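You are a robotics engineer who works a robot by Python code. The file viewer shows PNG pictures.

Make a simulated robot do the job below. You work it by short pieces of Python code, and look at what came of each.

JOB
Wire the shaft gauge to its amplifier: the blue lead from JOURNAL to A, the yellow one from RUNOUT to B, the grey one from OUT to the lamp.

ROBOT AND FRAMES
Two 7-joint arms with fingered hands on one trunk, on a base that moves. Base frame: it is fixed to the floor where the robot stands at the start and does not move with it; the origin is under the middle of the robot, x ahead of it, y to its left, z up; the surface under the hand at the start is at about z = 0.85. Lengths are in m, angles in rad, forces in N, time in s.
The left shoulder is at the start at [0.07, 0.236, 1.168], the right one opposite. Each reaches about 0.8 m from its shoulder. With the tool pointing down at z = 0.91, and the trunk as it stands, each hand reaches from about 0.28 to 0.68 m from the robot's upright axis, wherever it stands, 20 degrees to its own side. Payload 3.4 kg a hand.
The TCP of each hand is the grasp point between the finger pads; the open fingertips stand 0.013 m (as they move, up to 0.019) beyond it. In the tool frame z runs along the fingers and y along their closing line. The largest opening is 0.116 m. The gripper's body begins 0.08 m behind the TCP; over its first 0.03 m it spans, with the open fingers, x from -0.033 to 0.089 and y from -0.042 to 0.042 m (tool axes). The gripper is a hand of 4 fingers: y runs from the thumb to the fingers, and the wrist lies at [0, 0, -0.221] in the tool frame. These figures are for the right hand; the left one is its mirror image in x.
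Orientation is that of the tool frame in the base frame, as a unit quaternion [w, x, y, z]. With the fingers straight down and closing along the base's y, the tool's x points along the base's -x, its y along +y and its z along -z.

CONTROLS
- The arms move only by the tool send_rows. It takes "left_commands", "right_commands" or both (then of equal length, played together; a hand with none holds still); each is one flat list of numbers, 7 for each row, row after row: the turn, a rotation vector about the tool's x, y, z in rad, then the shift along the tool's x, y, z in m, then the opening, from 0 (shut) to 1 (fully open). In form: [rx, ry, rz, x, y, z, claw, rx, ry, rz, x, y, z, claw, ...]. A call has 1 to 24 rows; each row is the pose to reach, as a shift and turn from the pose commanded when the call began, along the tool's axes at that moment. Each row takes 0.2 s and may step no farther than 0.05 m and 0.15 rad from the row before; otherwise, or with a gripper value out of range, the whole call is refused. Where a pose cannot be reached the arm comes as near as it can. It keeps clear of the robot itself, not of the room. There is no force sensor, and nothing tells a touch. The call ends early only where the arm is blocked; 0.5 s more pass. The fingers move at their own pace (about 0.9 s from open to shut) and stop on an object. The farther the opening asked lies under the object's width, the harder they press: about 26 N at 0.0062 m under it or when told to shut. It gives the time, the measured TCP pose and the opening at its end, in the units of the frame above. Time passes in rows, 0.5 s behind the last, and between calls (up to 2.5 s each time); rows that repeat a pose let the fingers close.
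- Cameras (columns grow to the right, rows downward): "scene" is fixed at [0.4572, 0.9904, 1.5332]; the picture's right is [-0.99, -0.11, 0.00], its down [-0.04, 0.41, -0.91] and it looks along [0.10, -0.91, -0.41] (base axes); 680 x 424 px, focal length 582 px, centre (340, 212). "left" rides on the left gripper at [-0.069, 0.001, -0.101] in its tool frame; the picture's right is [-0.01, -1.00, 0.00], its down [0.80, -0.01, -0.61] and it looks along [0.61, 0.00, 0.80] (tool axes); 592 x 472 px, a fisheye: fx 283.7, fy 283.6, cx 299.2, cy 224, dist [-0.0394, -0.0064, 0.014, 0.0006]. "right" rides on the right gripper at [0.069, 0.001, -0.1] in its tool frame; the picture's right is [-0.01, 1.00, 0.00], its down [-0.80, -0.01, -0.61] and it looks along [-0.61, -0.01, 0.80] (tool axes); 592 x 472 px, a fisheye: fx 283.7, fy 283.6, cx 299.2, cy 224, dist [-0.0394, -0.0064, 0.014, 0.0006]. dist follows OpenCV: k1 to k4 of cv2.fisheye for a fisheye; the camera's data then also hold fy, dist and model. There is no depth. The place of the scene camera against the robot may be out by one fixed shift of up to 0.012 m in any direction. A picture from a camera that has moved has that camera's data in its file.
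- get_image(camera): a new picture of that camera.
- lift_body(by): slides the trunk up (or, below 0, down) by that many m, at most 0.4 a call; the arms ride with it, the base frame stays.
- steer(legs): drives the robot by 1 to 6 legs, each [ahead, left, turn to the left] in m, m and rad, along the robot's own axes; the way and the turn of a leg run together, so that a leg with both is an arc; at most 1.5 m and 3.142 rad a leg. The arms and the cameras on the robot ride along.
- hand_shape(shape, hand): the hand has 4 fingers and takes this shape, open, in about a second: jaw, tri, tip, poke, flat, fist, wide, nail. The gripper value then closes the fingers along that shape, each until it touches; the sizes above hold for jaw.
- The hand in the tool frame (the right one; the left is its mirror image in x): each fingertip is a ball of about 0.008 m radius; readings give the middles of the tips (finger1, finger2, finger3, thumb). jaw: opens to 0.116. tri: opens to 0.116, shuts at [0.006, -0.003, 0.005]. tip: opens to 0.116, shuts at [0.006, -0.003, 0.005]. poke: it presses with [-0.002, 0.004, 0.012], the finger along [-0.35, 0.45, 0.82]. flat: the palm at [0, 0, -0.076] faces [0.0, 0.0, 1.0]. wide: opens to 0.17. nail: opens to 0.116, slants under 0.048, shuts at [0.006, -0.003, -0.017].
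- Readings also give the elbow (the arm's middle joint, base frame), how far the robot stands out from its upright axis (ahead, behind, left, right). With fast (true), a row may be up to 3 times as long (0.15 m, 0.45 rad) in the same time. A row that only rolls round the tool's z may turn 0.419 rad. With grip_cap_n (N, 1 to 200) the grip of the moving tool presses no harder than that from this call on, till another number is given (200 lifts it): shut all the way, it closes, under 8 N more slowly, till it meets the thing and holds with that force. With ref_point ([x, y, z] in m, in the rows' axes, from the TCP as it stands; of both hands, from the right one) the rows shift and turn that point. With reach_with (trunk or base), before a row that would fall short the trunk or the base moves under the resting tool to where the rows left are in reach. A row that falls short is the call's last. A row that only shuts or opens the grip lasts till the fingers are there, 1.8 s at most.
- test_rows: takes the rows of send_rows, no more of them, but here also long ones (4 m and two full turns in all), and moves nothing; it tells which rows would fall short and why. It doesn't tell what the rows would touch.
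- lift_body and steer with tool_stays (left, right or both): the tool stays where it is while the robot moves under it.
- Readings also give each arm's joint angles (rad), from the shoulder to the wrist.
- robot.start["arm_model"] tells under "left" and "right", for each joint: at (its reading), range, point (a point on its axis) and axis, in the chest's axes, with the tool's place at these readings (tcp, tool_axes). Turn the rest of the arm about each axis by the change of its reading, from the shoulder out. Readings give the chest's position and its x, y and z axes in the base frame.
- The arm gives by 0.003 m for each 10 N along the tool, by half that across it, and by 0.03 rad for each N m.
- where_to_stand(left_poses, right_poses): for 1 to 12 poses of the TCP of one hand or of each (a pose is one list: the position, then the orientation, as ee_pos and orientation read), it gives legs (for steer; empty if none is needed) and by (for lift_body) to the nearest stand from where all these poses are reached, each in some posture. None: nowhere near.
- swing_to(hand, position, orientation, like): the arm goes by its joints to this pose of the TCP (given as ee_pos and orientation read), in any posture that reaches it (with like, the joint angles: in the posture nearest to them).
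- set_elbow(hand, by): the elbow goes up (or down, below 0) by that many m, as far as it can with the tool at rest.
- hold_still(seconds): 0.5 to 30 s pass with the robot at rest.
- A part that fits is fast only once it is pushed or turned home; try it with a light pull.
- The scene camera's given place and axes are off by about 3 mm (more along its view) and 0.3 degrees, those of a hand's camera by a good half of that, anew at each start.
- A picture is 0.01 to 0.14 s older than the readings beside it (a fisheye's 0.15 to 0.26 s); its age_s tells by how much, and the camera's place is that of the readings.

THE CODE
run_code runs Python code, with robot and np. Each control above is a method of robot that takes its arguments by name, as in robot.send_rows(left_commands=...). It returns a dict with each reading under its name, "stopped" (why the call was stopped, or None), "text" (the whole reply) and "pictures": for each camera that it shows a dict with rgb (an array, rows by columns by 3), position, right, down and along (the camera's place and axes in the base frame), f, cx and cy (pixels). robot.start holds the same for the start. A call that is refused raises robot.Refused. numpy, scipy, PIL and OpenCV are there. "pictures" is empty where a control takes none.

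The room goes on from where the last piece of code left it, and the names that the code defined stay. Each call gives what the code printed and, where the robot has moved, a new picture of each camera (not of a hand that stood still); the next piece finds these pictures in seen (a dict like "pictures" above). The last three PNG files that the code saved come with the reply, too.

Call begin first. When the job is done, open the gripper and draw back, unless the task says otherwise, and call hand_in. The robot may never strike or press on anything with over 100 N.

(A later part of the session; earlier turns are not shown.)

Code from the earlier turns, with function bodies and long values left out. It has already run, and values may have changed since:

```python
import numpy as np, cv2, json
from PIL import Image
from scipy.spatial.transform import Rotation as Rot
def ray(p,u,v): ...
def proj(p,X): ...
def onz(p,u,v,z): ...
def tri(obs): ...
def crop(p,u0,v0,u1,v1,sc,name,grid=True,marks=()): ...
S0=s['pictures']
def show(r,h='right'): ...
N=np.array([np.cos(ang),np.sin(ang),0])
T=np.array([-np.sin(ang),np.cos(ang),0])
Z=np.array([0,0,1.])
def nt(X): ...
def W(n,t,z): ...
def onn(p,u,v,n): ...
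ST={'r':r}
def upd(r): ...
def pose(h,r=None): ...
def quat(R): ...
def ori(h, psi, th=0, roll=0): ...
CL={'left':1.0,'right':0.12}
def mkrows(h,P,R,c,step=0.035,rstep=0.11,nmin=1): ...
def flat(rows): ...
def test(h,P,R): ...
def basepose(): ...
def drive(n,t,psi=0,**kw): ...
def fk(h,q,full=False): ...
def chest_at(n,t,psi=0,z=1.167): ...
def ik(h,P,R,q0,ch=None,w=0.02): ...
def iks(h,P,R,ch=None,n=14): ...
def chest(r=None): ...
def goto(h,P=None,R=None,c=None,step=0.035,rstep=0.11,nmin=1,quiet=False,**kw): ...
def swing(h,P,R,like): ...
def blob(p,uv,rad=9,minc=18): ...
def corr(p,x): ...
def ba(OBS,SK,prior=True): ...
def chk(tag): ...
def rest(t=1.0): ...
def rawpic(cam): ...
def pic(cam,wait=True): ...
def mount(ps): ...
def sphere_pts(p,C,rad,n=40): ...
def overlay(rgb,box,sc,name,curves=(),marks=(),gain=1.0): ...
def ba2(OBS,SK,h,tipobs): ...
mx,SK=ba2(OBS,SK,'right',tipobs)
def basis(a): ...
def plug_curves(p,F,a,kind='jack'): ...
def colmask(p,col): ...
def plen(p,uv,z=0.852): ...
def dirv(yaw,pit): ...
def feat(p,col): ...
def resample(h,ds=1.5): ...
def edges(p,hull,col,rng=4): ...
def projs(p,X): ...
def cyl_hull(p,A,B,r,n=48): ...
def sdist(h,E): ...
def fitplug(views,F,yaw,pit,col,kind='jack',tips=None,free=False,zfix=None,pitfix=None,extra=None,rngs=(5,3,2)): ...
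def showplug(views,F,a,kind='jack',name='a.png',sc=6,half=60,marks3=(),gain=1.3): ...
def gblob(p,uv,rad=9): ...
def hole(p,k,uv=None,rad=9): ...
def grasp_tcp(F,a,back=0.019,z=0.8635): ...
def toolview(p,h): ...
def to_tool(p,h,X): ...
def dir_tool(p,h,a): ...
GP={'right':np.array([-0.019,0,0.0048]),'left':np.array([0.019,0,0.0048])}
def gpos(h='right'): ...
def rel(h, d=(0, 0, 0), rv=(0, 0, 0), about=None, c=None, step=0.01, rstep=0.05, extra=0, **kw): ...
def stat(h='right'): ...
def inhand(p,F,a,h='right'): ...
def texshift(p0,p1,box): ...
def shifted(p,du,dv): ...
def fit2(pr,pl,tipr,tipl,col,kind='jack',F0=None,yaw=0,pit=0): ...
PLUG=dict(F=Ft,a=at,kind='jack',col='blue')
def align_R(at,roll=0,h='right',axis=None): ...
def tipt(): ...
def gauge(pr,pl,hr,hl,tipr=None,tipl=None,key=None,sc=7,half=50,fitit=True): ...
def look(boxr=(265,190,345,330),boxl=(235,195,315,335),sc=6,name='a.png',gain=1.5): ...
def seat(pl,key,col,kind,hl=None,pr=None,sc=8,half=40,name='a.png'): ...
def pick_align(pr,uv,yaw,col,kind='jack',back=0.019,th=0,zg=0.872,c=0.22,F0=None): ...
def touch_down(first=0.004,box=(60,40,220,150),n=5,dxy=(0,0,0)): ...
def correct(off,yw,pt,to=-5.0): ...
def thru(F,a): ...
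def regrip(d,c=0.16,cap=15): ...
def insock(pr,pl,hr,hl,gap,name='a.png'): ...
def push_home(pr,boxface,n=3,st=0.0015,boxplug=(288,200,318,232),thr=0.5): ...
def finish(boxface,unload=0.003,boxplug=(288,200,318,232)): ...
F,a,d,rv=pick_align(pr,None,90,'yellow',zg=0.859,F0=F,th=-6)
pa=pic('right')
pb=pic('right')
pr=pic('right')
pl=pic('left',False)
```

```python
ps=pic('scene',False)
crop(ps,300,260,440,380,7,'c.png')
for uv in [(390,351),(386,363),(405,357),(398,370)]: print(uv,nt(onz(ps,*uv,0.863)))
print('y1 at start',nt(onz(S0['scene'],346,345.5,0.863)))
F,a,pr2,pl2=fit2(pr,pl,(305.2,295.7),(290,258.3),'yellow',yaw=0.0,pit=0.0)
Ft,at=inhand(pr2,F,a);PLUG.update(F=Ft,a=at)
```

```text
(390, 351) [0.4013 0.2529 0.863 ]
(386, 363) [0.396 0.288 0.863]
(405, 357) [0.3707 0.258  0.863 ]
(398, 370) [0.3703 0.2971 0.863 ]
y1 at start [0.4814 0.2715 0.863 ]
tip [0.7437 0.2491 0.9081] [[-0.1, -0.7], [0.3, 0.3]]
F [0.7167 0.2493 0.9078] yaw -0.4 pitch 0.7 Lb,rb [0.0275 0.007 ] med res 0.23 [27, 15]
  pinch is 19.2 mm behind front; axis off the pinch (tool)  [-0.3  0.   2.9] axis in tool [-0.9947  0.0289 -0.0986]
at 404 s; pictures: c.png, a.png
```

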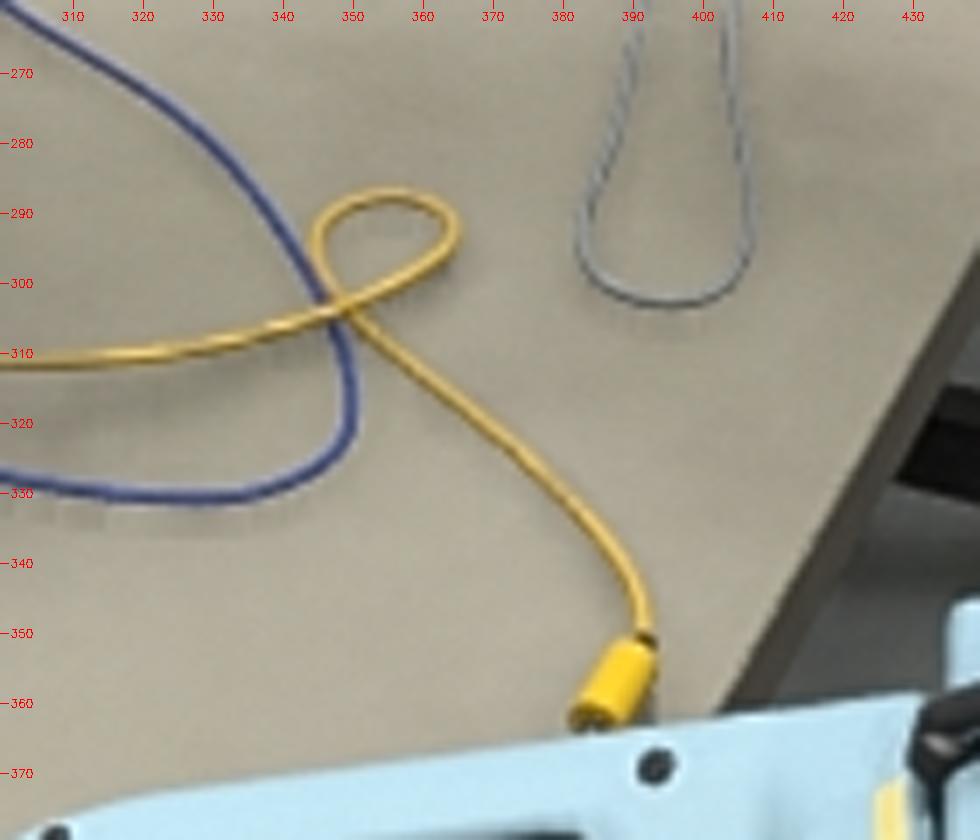

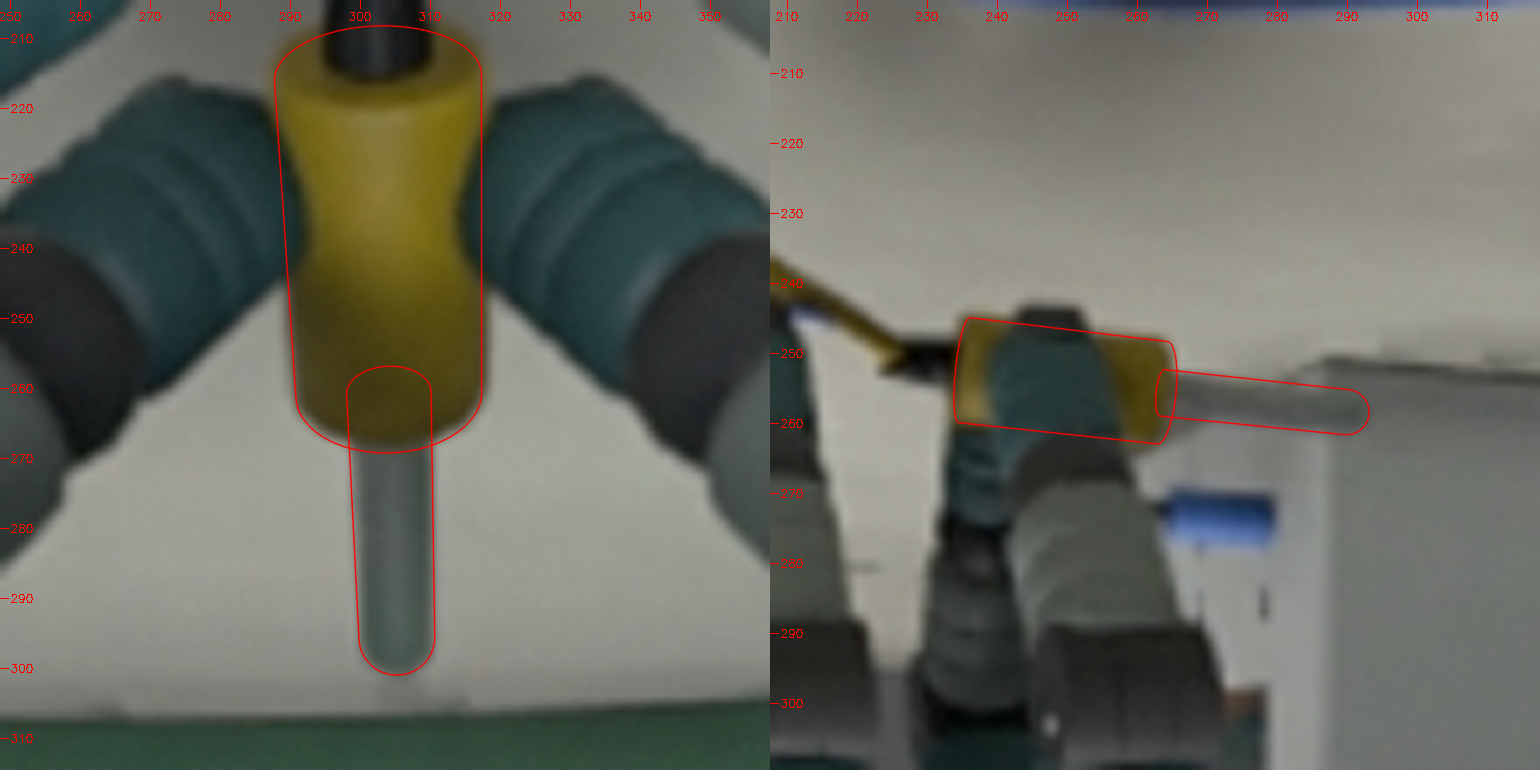

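```python
def ypos(ps,box=(350,325,430,366)):
    u0,v0,u1,v1=box;x=ps['rgb'][v0:v1,u0:u1].astype(float);m=((x[...,0]-x[...,2])>110).astype(np.uint8)
    m=cv2.morphologyEx(m,cv2.MORPH_OPEN,np.ones((5,5),np.uint8));yy,xx=np.nonzero(m)
    return (nt(onz(ps,xx.mean()+u0,yy.mean()+v0,0.863)),len(xx)) if len(xx) else (None,0)
Ri=align_R(PLUG['a'])
Pi=SK['R']-N*0.018-Ri@tipt()
y0=ypos(ps)[0];print(y0)
P0=pose('right')[0]
for f in (0.25,0.5,0.75,1.0):
    goto('right',P0+(Pi-P0)*f,Ri,step=0.004,quiet=True);ps=pic('scene');y,cnt=ypos(ps);print(f,y,cnt)
    if y is None or y[0]<y0[0]-0.004: break
crop(ps,300,260,440,380,7,'c.png')
```

```text
[0.3986 0.2687 0.863 ]
0.25 [0.3986 0.2687 0.863 ] 67
0.5 [0.3986 0.2687 0.863 ] 67
0.75 [0.3986 0.2687 0.863 ] 67
1.0 [0.3986 0.2687 0.863 ] 67
at 413 s; pictures: scene, right, c.png
```

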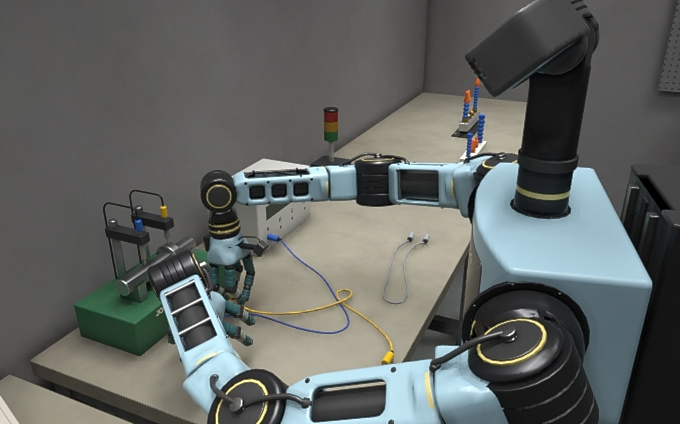

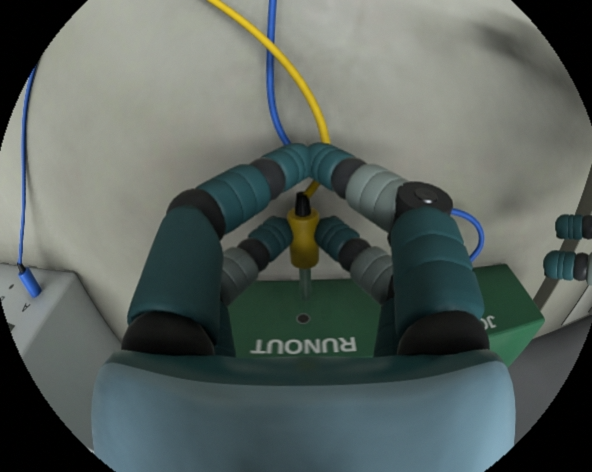

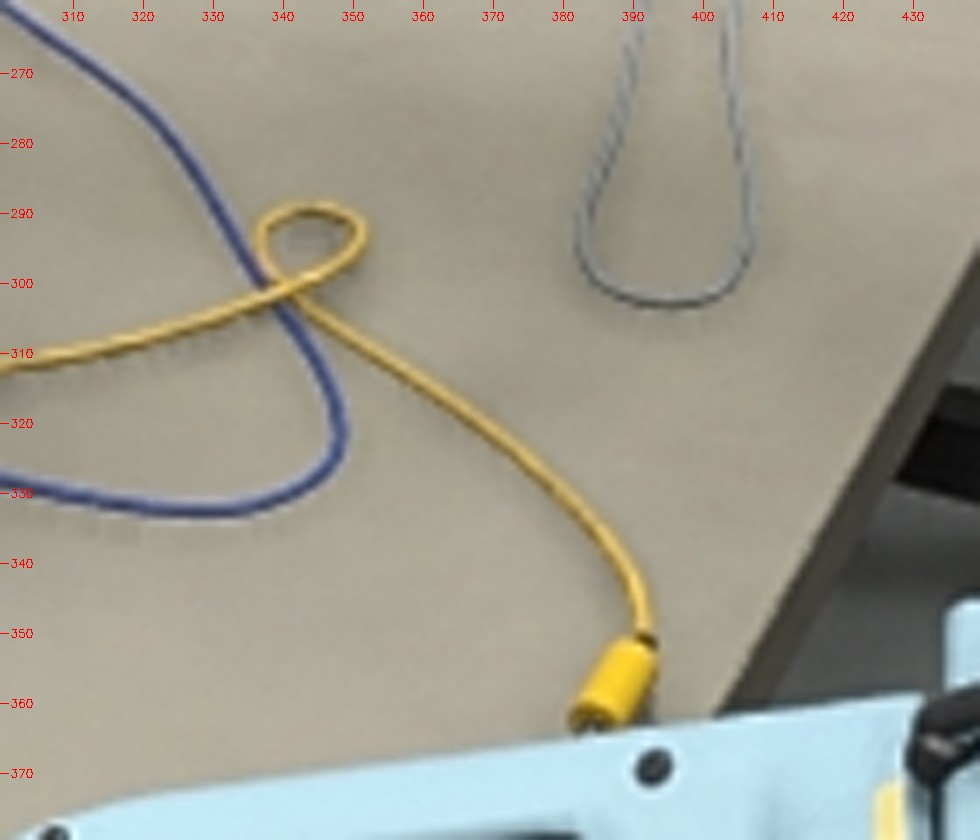

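```python
pr=pic('right');pl=pic('left',False);stat()
hr=hole(pr,'R');hl=hole(pl,'R',rad=7);print(hr,hl,proj(pr,SK['R']),proj(pl,SK['R']))
overlay(pl['rgb'],(270,200,390,290),8,'b.png',marks=[proj(pl,SK['R'])],gain=1.6)
def feat(p,col):
    x=p['rgb'].astype(float)
    if col=='blue': return (x[...,2]-x[...,0])/60
    if col=='yellow': return (x[...,0]-x[...,2])/55
    if col=='grey': return (x[...,2]-x[...,0])/20
off,yw,pt=gauge(pr,pl,hr[0],hl[0],(305.2,295.5),None)
```

```text
G [0.7508 0.2613 0.8941] psi -1.5 th -5.4 roll 0.3 open 0.0 [[18.8, 7.2, 5.3], [-19.2, 13.1, 3.9], [-19.2, -12.0, 4.8], [19.6, -2.9, 5.5]]
(array([302.728 , 318.0492]), np.float64(11.62995669460641)) (array([358.1587, 244.1094]), np.float64(6.043906310519128)) [304.1568 318.0692] [358.0759 245.3402]
hole [0.8187 0.258  0.8886] [[-0.1, -0.5], [0.2, 0.2]]
F [0.7678 0.2601 0.8902] yaw 0.0 pitch 1.3 Lb,rb [0.0275 0.007 ] med res 0.45 [84, 25]
TIP minus hole (n,t,z) mm [-20.8   2.1   2.3]  body front [-50.8   2.1   1.6]
  pinch is 19.0 mm behind front; axis off the pinch (tool)  [-0.4  0.1  3.6] axis in tool [-0.9924  0.0277 -0.1202]
at 414 s; pictures: scene, b.png, a.png
```

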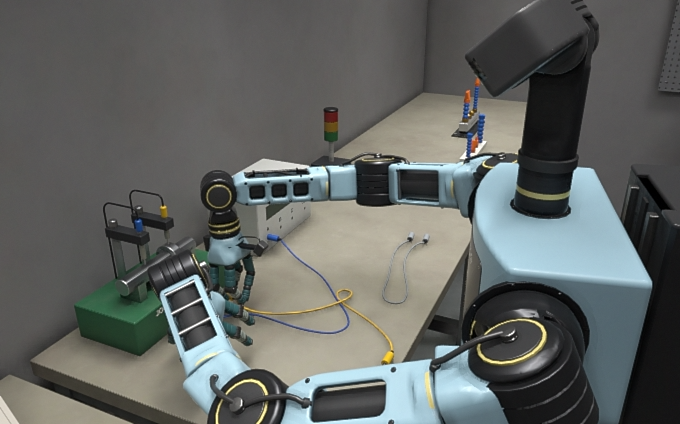

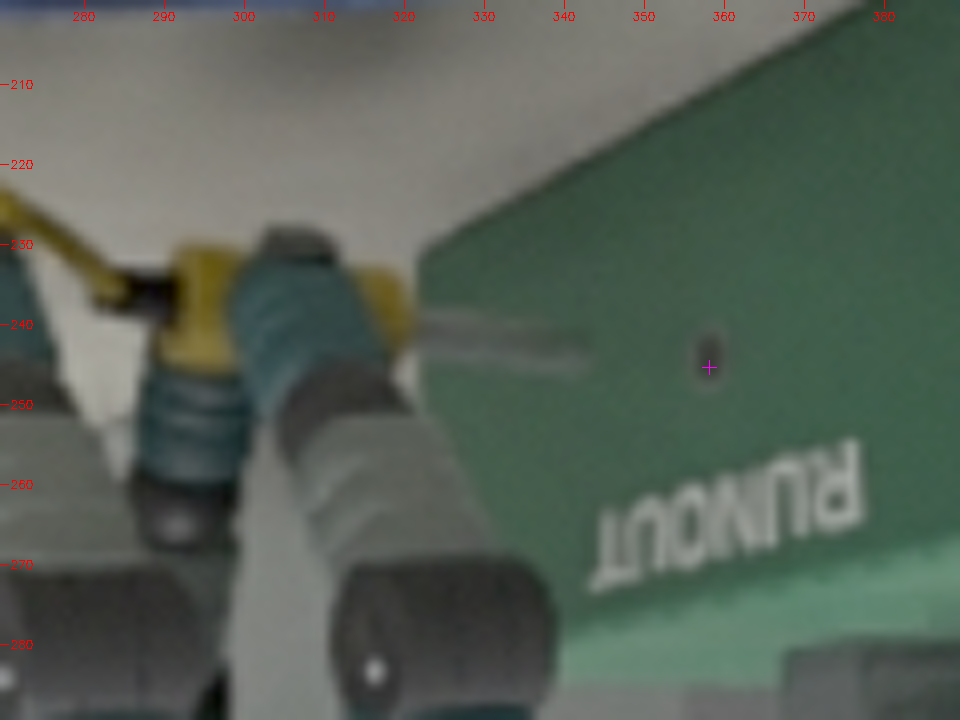

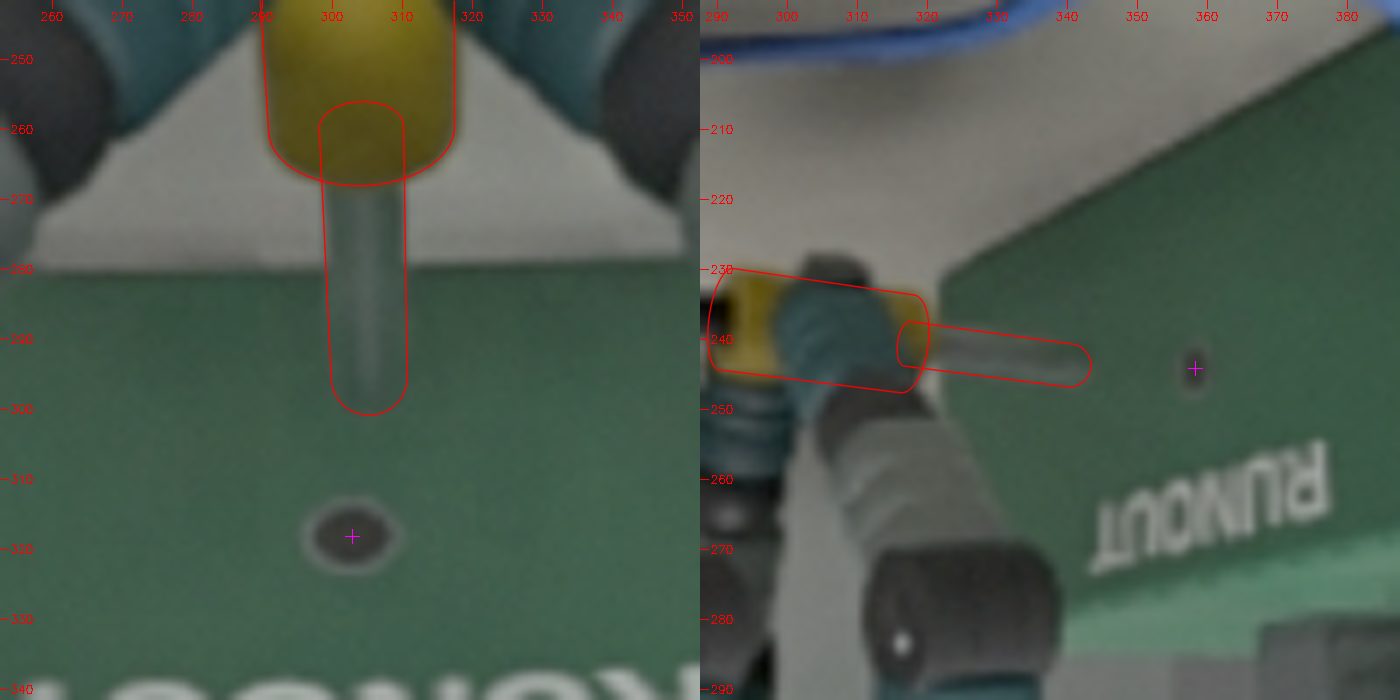

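```python
def ont(p,u,v,t):
    o,d=ray(p,u,v); return o+d*(t-o@T)/(d@T)
for tt in (0.255,0.275,0.295):
    print(tt,'arm front',nt(ont(S0['scene'],165.5,223,tt)),'collar front',nt(ont(S0['scene'],183.5,256,tt-0.015)),'probe',nt(ont(S0['scene'],167.5,242,tt-0.012)))
print('shaft end',nt(tri([(S0['scene'],122,287.5),(pl,517,293)])[0]))
off,yw,pt=gauge(pr,pl,hr[0],hl[0],(305.2,295.5),(340.8,243.3))
correct(off,yw,pt)
pr,pl=look((270,240,350,330),(300,205,380,295),8,'b.png',1.6)
print(ypos(pic('scene',False)))
```

```text
0.255 arm front [0.8917 0.255  1.0277] collar front [0.8689 0.24   0.9492] probe [0.9044 0.243  0.976 ]
0.275 arm front [0.8732 0.275  1.0399] collar front [0.8512 0.26   0.9631] probe [0.8858 0.263  0.9893]
0.295 arm front [0.8546 0.295  1.0521] collar front [0.8335 0.28   0.9769] probe [0.8672 0.283  1.0025]
shaft end [0.8802 0.4052 0.9603]
hole [0.8187 0.258  0.8886] [[-0.1, -0.5], [0.2, 0.2]]
F [0.768  0.2601 0.89  ] yaw 0.1 pitch 1.1 Lb,rb [0.0275 0.007 ] med res 0.43 [83, 25]
TIP minus hole (n,t,z) mm [-20.6   2.1   2. ]  body front [-50.6   2.1   1.4]
  pinch is 19.2 mm behind front; axis off the pinch (tool)  [-0.4  0.1  3.7] axis in tool [-0.9928  0.0286 -0.1167]
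G [0.7656 0.2595 0.8915] psi -1.5 th -6.4 roll 0.3 open 0.0 [[18.8, 7.2, 5.3], [-19.2, 13.1, 3.9], [-19.2, -12.0, 4.8], [19.6, -2.9, 5.5]]
(array([0.3986, 0.2687, 0.863 ]), 67)
at 416 s; pictures: scene, right, a.png, b.png
```

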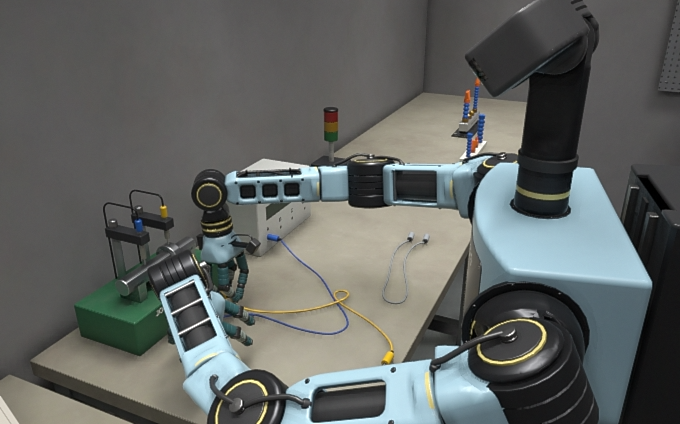

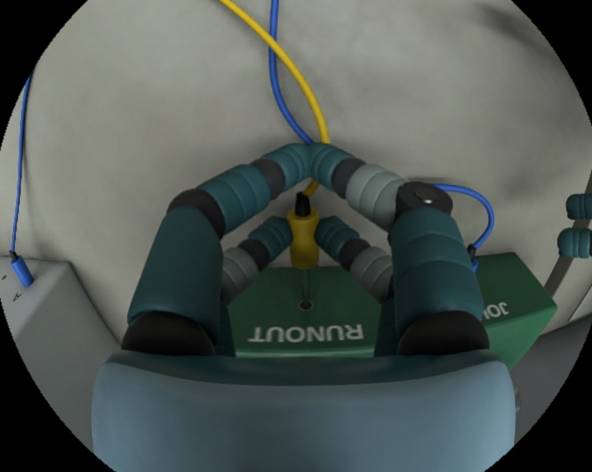

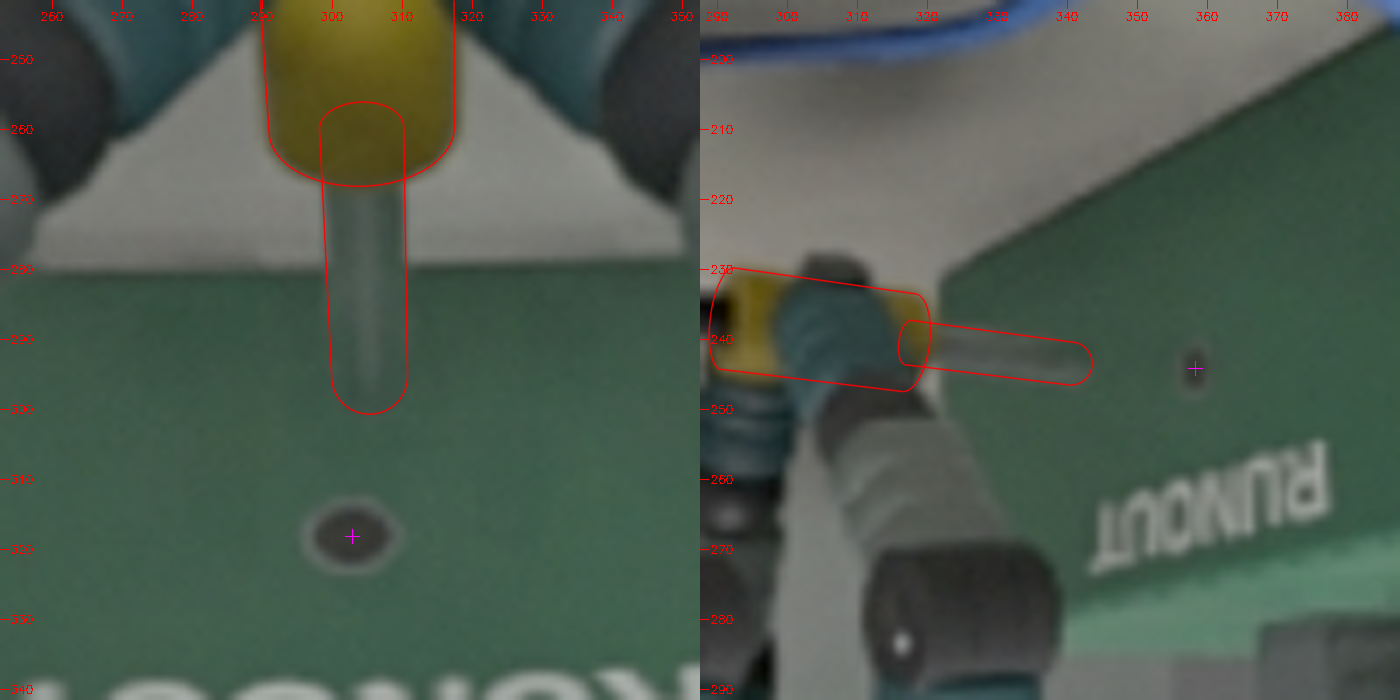

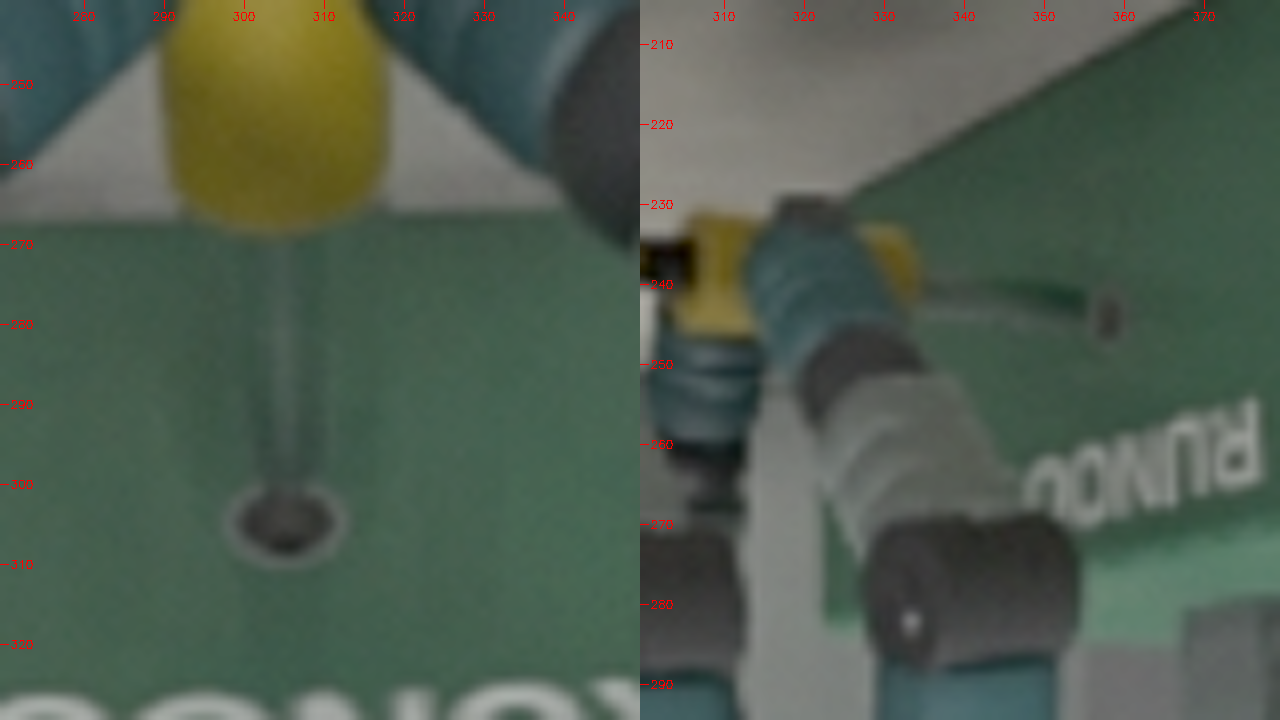

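```python
p0,R0=pose('right');test('right',p0+N*0.042,R0)
rel('right',W(0.002,0,0.0006))
rel('right',N*0.015,step=0.002)
pr,pl=look((265,190,345,330),(300,190,380,330),6,'a.png',1.5)
print(ypos(pic('scene',False)))
```

```text
right hand would fall short: row 1 (row 1: the arm is stretched; short by 0.003 m and 0.0 rad; the last pose is in reach with the trunk moved by -0.05 m; with reach_with the robot looks for a place from which the rows are in reach)
right fingertips at the last pose, as now bent (base frame): [[0.815, 0.011, 0.897], [0.853, 0.004, 0.893], [0.844, -0.02, 0.892], [0.812, 0.001, 0.897]]
G [0.7818 0.2587 0.8915] psi -1.5 th -6.6 roll 0.2 open 0.0 [[18.8, 7.2, 5.3], [-19.2, 13.1, 3.9], [-19.2, -12.0, 4.8], [19.6, -2.9, 5.5]]
(array([0.3987, 0.2688, 0.863 ]), 66)
at 420 s; pictures: scene, right, a.png
```

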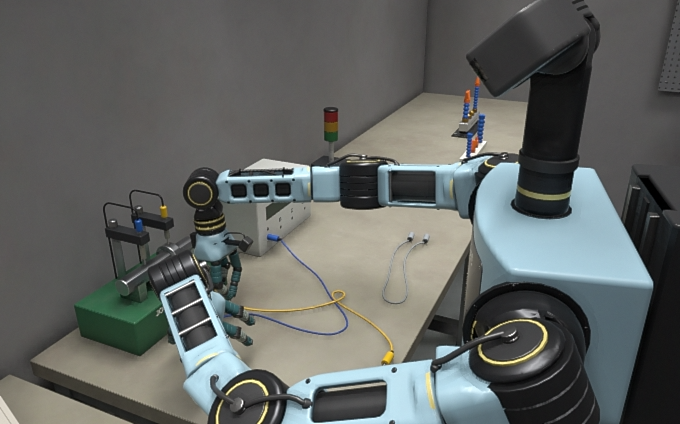

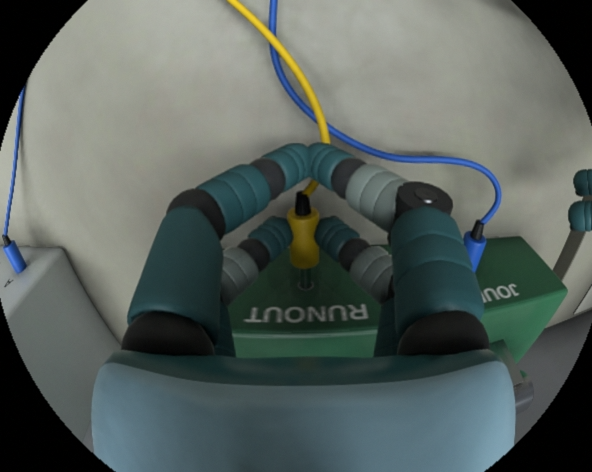

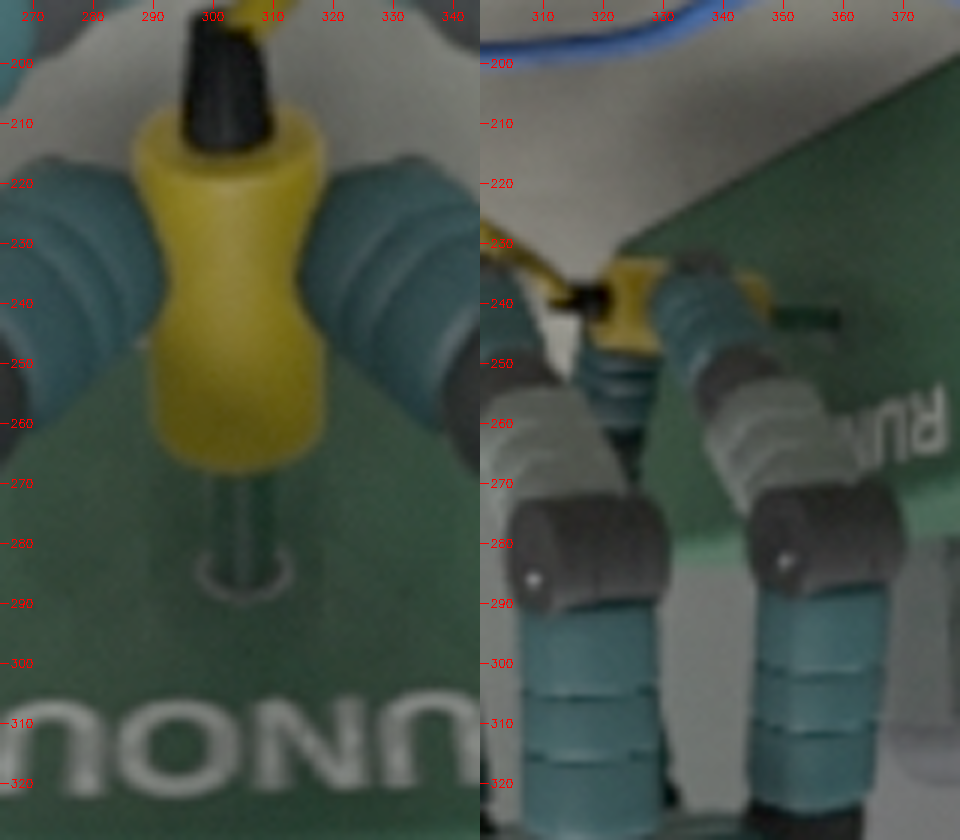

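```python
pl_ref=pl
rel('right',c=0.0,extra=2,grip_cap_n=26)
rel('right',N*0.009,step=0.002)
pr,pl=look((265,190,345,330),(300,190,380,330),6,'a.png',1.5)
print(ypos(pic('scene',False)),ST['r']['right_joint angles'])
```

```text
G [0.7911 0.2574 0.8937] psi -1.5 th -6.8 roll 0.3 open 0.0 [[18.8, 7.2, 5.3], [-18.2, 12.1, 3.2], [-18.8, -11.3, 4.3], [18.5, -1.4, 4.0]]
(array([0.3987, 0.2688, 0.863 ]), 66) [1.363, 0.414, -1.269, 0.653, 1.337, -1.653, -1.119]
at 423 s; pictures: scene, right, a.png
```

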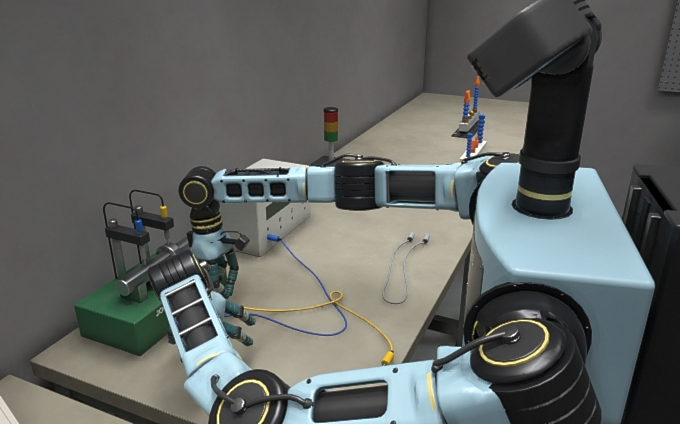

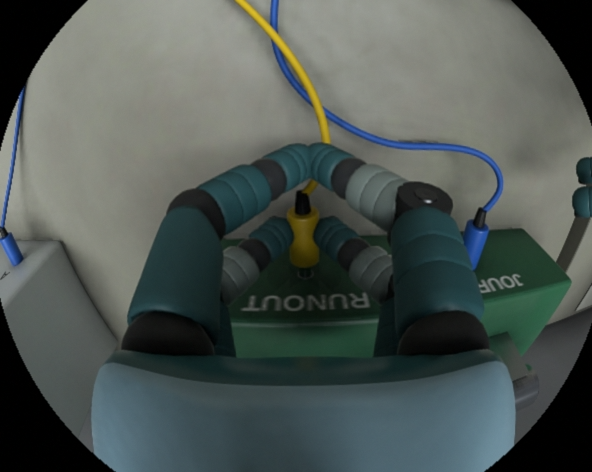

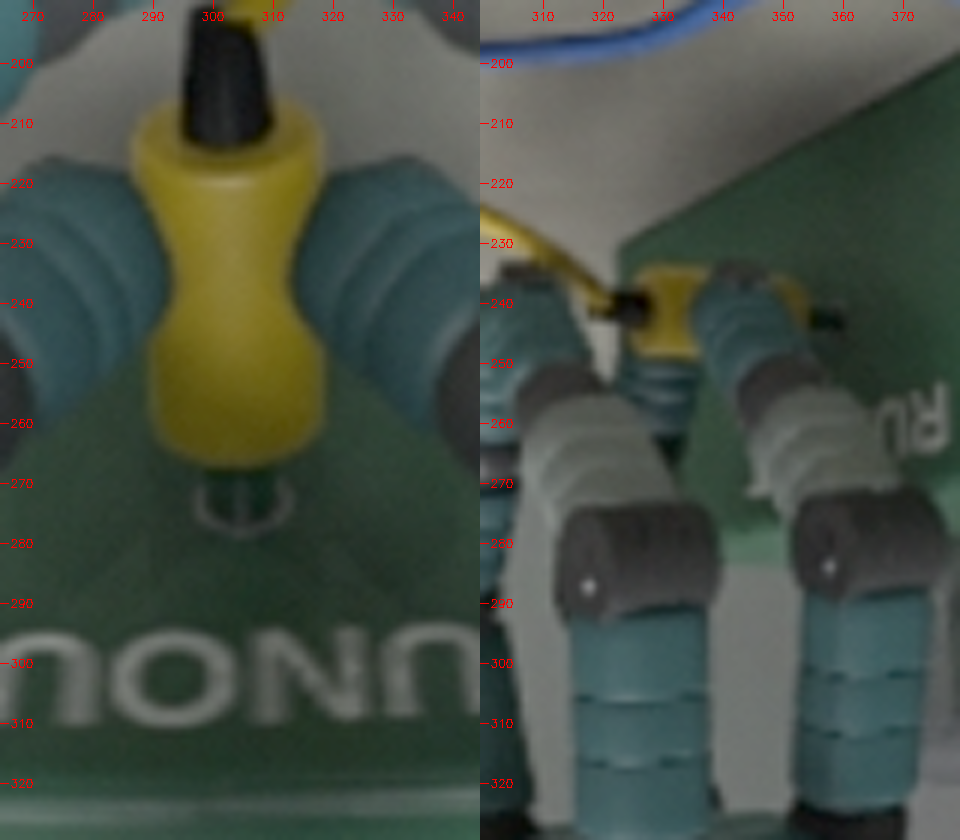

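```python
def regrip2(d,rv,c=0.17,cap=26,n=6):
    p0,R0=pose('right');dt=R0.T@np.array(d);rt=R0.T@np.array(rv);ab=GP['right']
    rows=[[0,0,0,0,0,0,c]]
    for i in range(1,n+1):
        Ri=Rot.from_rotvec(rt*i/n).as_matrix(); rows.append(list(rt*i/n)+list(dt*i/n+ab-Ri@ab)+[c])
    rows+=[rows[-1]]*2+[rows[-1][:6]+[0]]*3
    CL['right']=0.0
    return upd(robot.send_rows(right_commands=flat(rows),grip_cap_n=cap))
regrip2(W(-0.0035,0,-0.0035),-T*np.radians(11)+Z*np.radians(1.5))
pr,pl=look((265,170,345,330),(300,180,380,340),5,'a.png',1.5)
```

```text
G [0.7889 0.2587 0.8888] psi -0.0 th 4.4 roll 0.4 open 0.0 [[19.3, 7.2, 6.1], [-18.2, 12.1, 3.2], [-20.0, -12.0, 3.7], [18.5, -1.4, 4.0]]
at 428 s; pictures: scene, right, a.png
```

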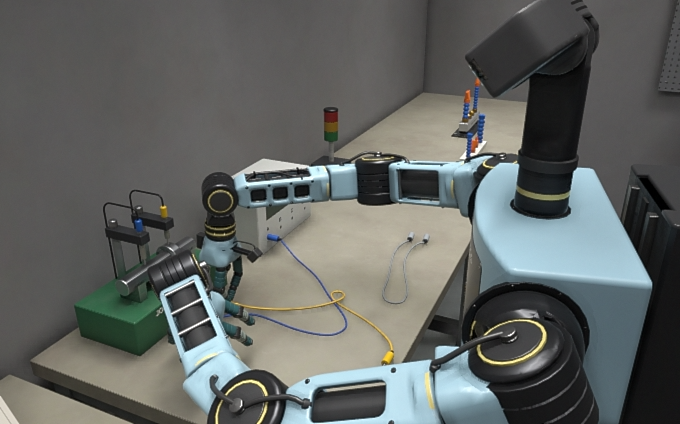

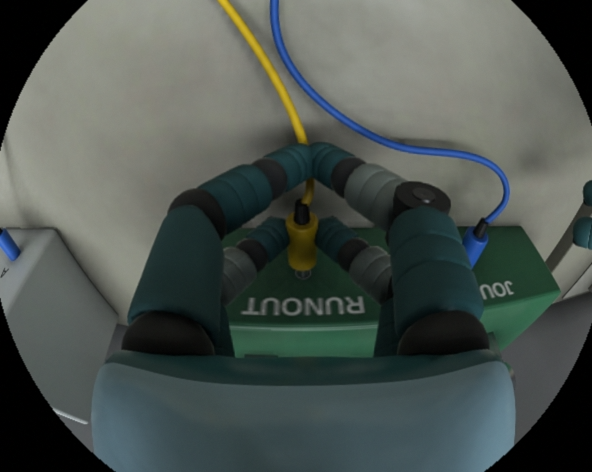

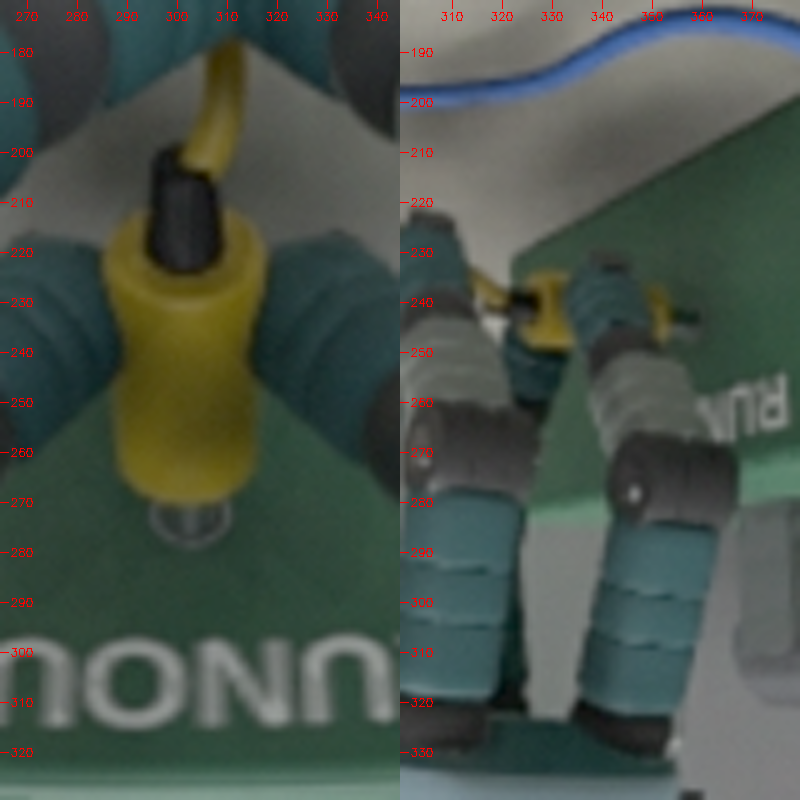

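```python
rel('right',N*0.011+Z*0.0003,step=0.002)
pr,pl=look((265,170,345,330),(300,180,380,340),5,'a.png',1.5)
pr=push_home(pr,(250,278,350,312),n=4)
pr,pl=look((265,170,345,330),(300,180,380,340),5,'b.png',1.5)
print(ypos(pic('scene',False)))
```

```text
G [0.7975 0.259  0.8891] psi 0.1 th 4.1 roll 0.2 open 0.0 [[19.3, 7.2, 6.1], [-18.2, 12.1, 3.2], [-20.0, -12.0, 3.7], [18.5, -1.4, 4.0]]
  face [-0.04 -2.28] plug [ 0.13 -0.49] G [0.7982 0.2588 0.8901]
  face [-0.06 -2.12] plug [-0.11 -0.09] G [0.8006 0.2597 0.8898]
  face [-0.3  -0.01] plug [-0.07 -0.28] G [0.8007 0.2595 0.8905]
G [0.8007 0.2595 0.8905] psi 0.1 th 4.1 roll 0.2 open 0.0 [[19.3, 7.2, 6.1], [-18.2, 12.1, 3.2], [-20.0, -12.0, 3.7], [18.5, -1.4, 4.0]]
(array([0.3986, 0.2687, 0.863 ]), 67)
at 437 s; pictures: scene, right, a.png, b.png
```

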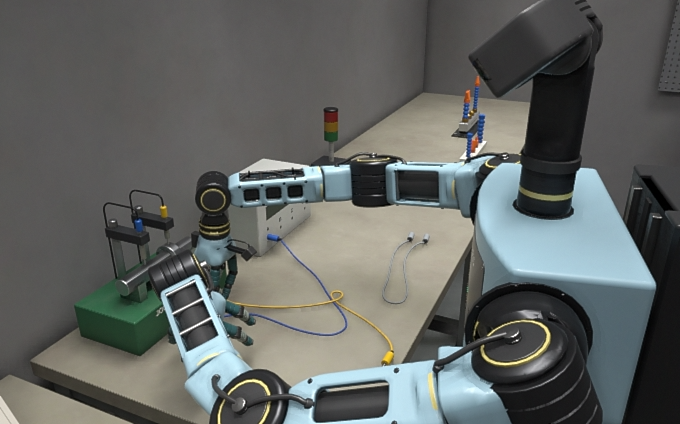

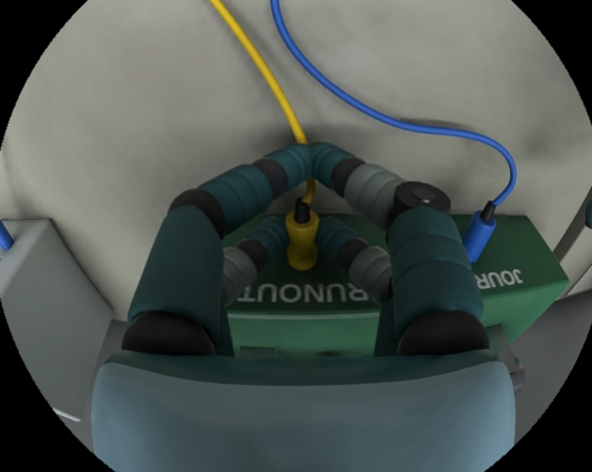

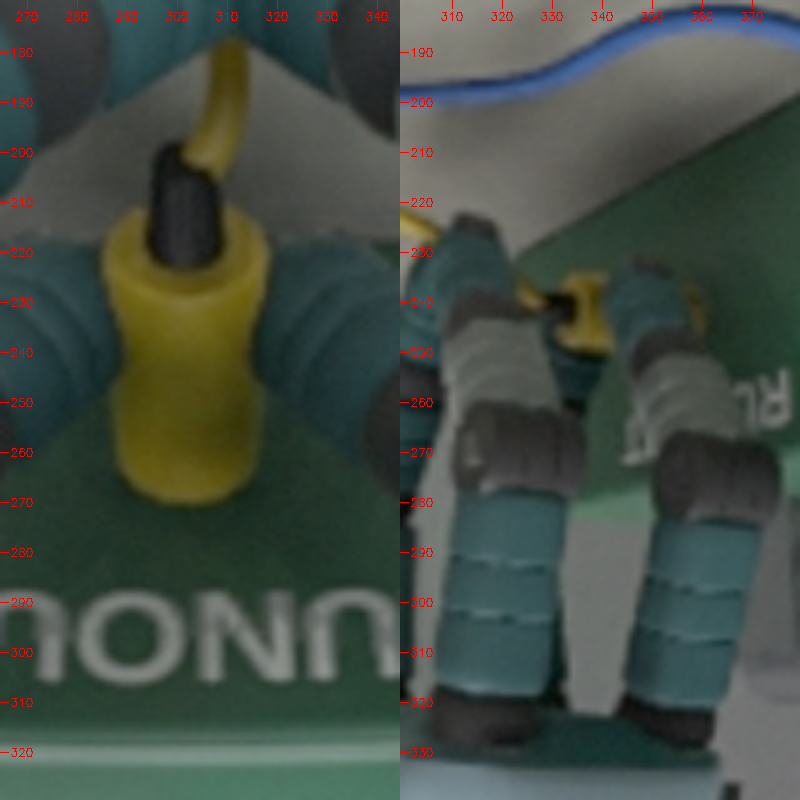

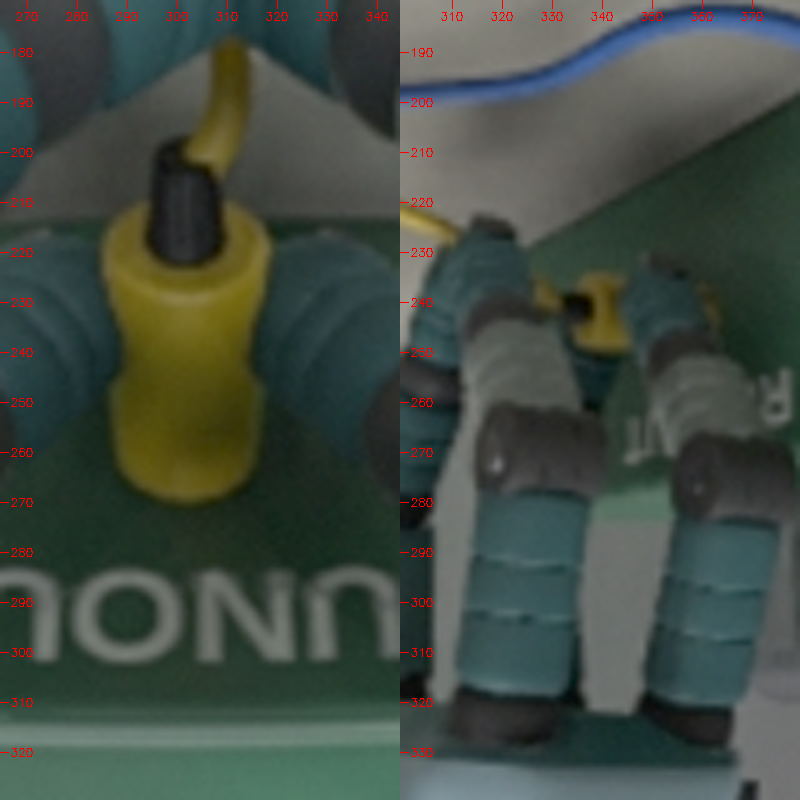

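```python
finish((250,278,350,312))
goto('right',W(0.73,0.19,0.96),ori('right',25,12),c=0.9)
pr=pic('right');pl=pic('left',False)
print('gauge in left',texshift(pl_ref,pl,(380,190,410,280)))
seat(pl,'R','yellow','jack',hl[0],pr)
```

```text
light pull: face [1.17 3.37] plug [1.15 3.07]
right at [0.7289 0.1899 0.9623] err mm [-1.1 -0.1  2.3] rot err deg 0.25 open 0.1047 q [ 1.29  1.06 -1.2   1.6   1.37 -1.49 -1.3 ]
gauge in left [-0.36  0.26]
at 448 s; pictures: scene, right, a.png
```

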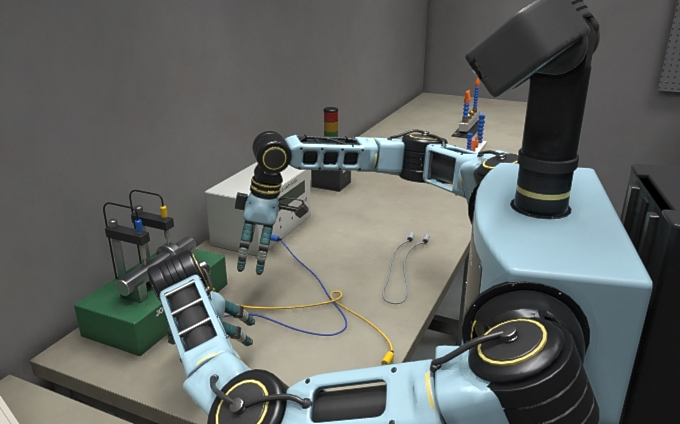

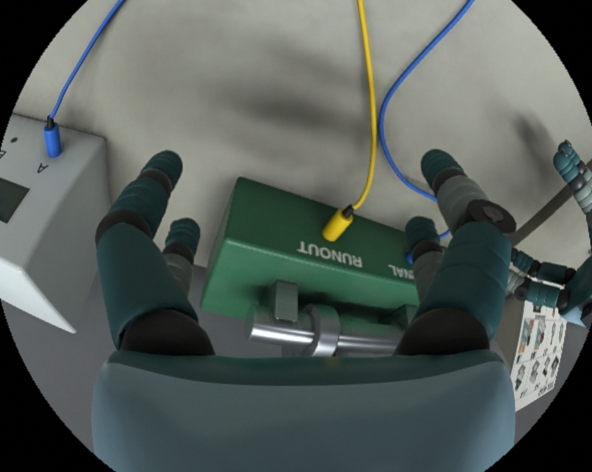

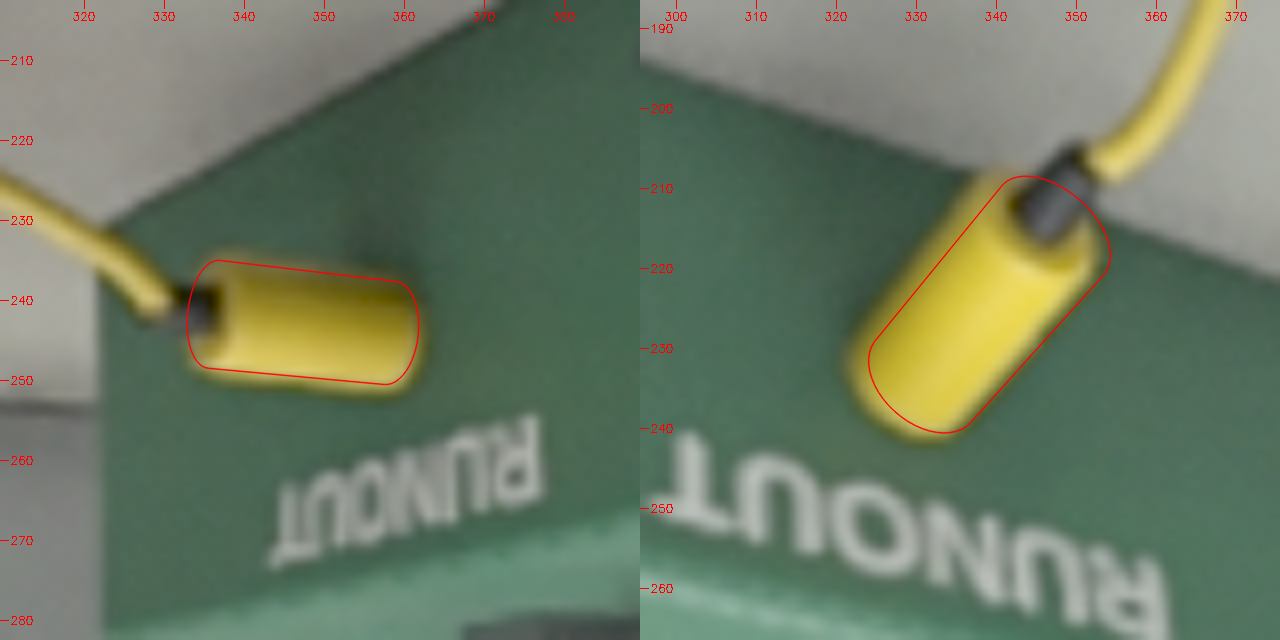

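```python
goto('left',W(0.65,0.45,0.97),ori('left',-60,30),quiet=True)
goto('left',W(0.57,0.60,1.03),ori('left',-50,20))
goto('right',W(0.60,0.20,1.0),ori('right',60,0))
drive(0.0,0.42,0)
goto('right',W(0.41,0.23,0.94),ori('right',96,0),c=0.7)
pr=pic('right');stat()
```

```text
left at [0.5705 0.5999 1.0312] err mm [ 0.5 -0.1  1.2] rot err deg 0.48 open 0.1161 q [ 1.23  0.72 -0.98  1.9  -1.71  1.64  1.57]
right at [0.6001 0.2012 0.9997] err mm [ 0.1  1.2 -0.3] rot err deg 0.53 open 0.1047 q [ 1.35  1.21 -1.2   2.    1.57 -1.76 -1.63]
base [0.0016 0.4204 0.    ] 0.19453367386598613 [0.556, 0.263, 0.473, 0.551]
right at [0.418  0.229  0.9383] err mm [ 8.  -1.  -1.7] rot err deg 0.26 open 0.0809 q [ 1.26  0.95 -1.29  2.05  1.42 -1.67 -2.18]
G [0.4161 0.2477 0.9334] psi 95.8 th -0.0 roll 0.2 open 0.0809 [[18.4, 47.8, 4.7], [-18.8, 49.2, 4.8], [-19.8, -47.7, 4.3], [18.6, -48.4, 5.1]]
at 459 s; pictures: scene, right, left
```

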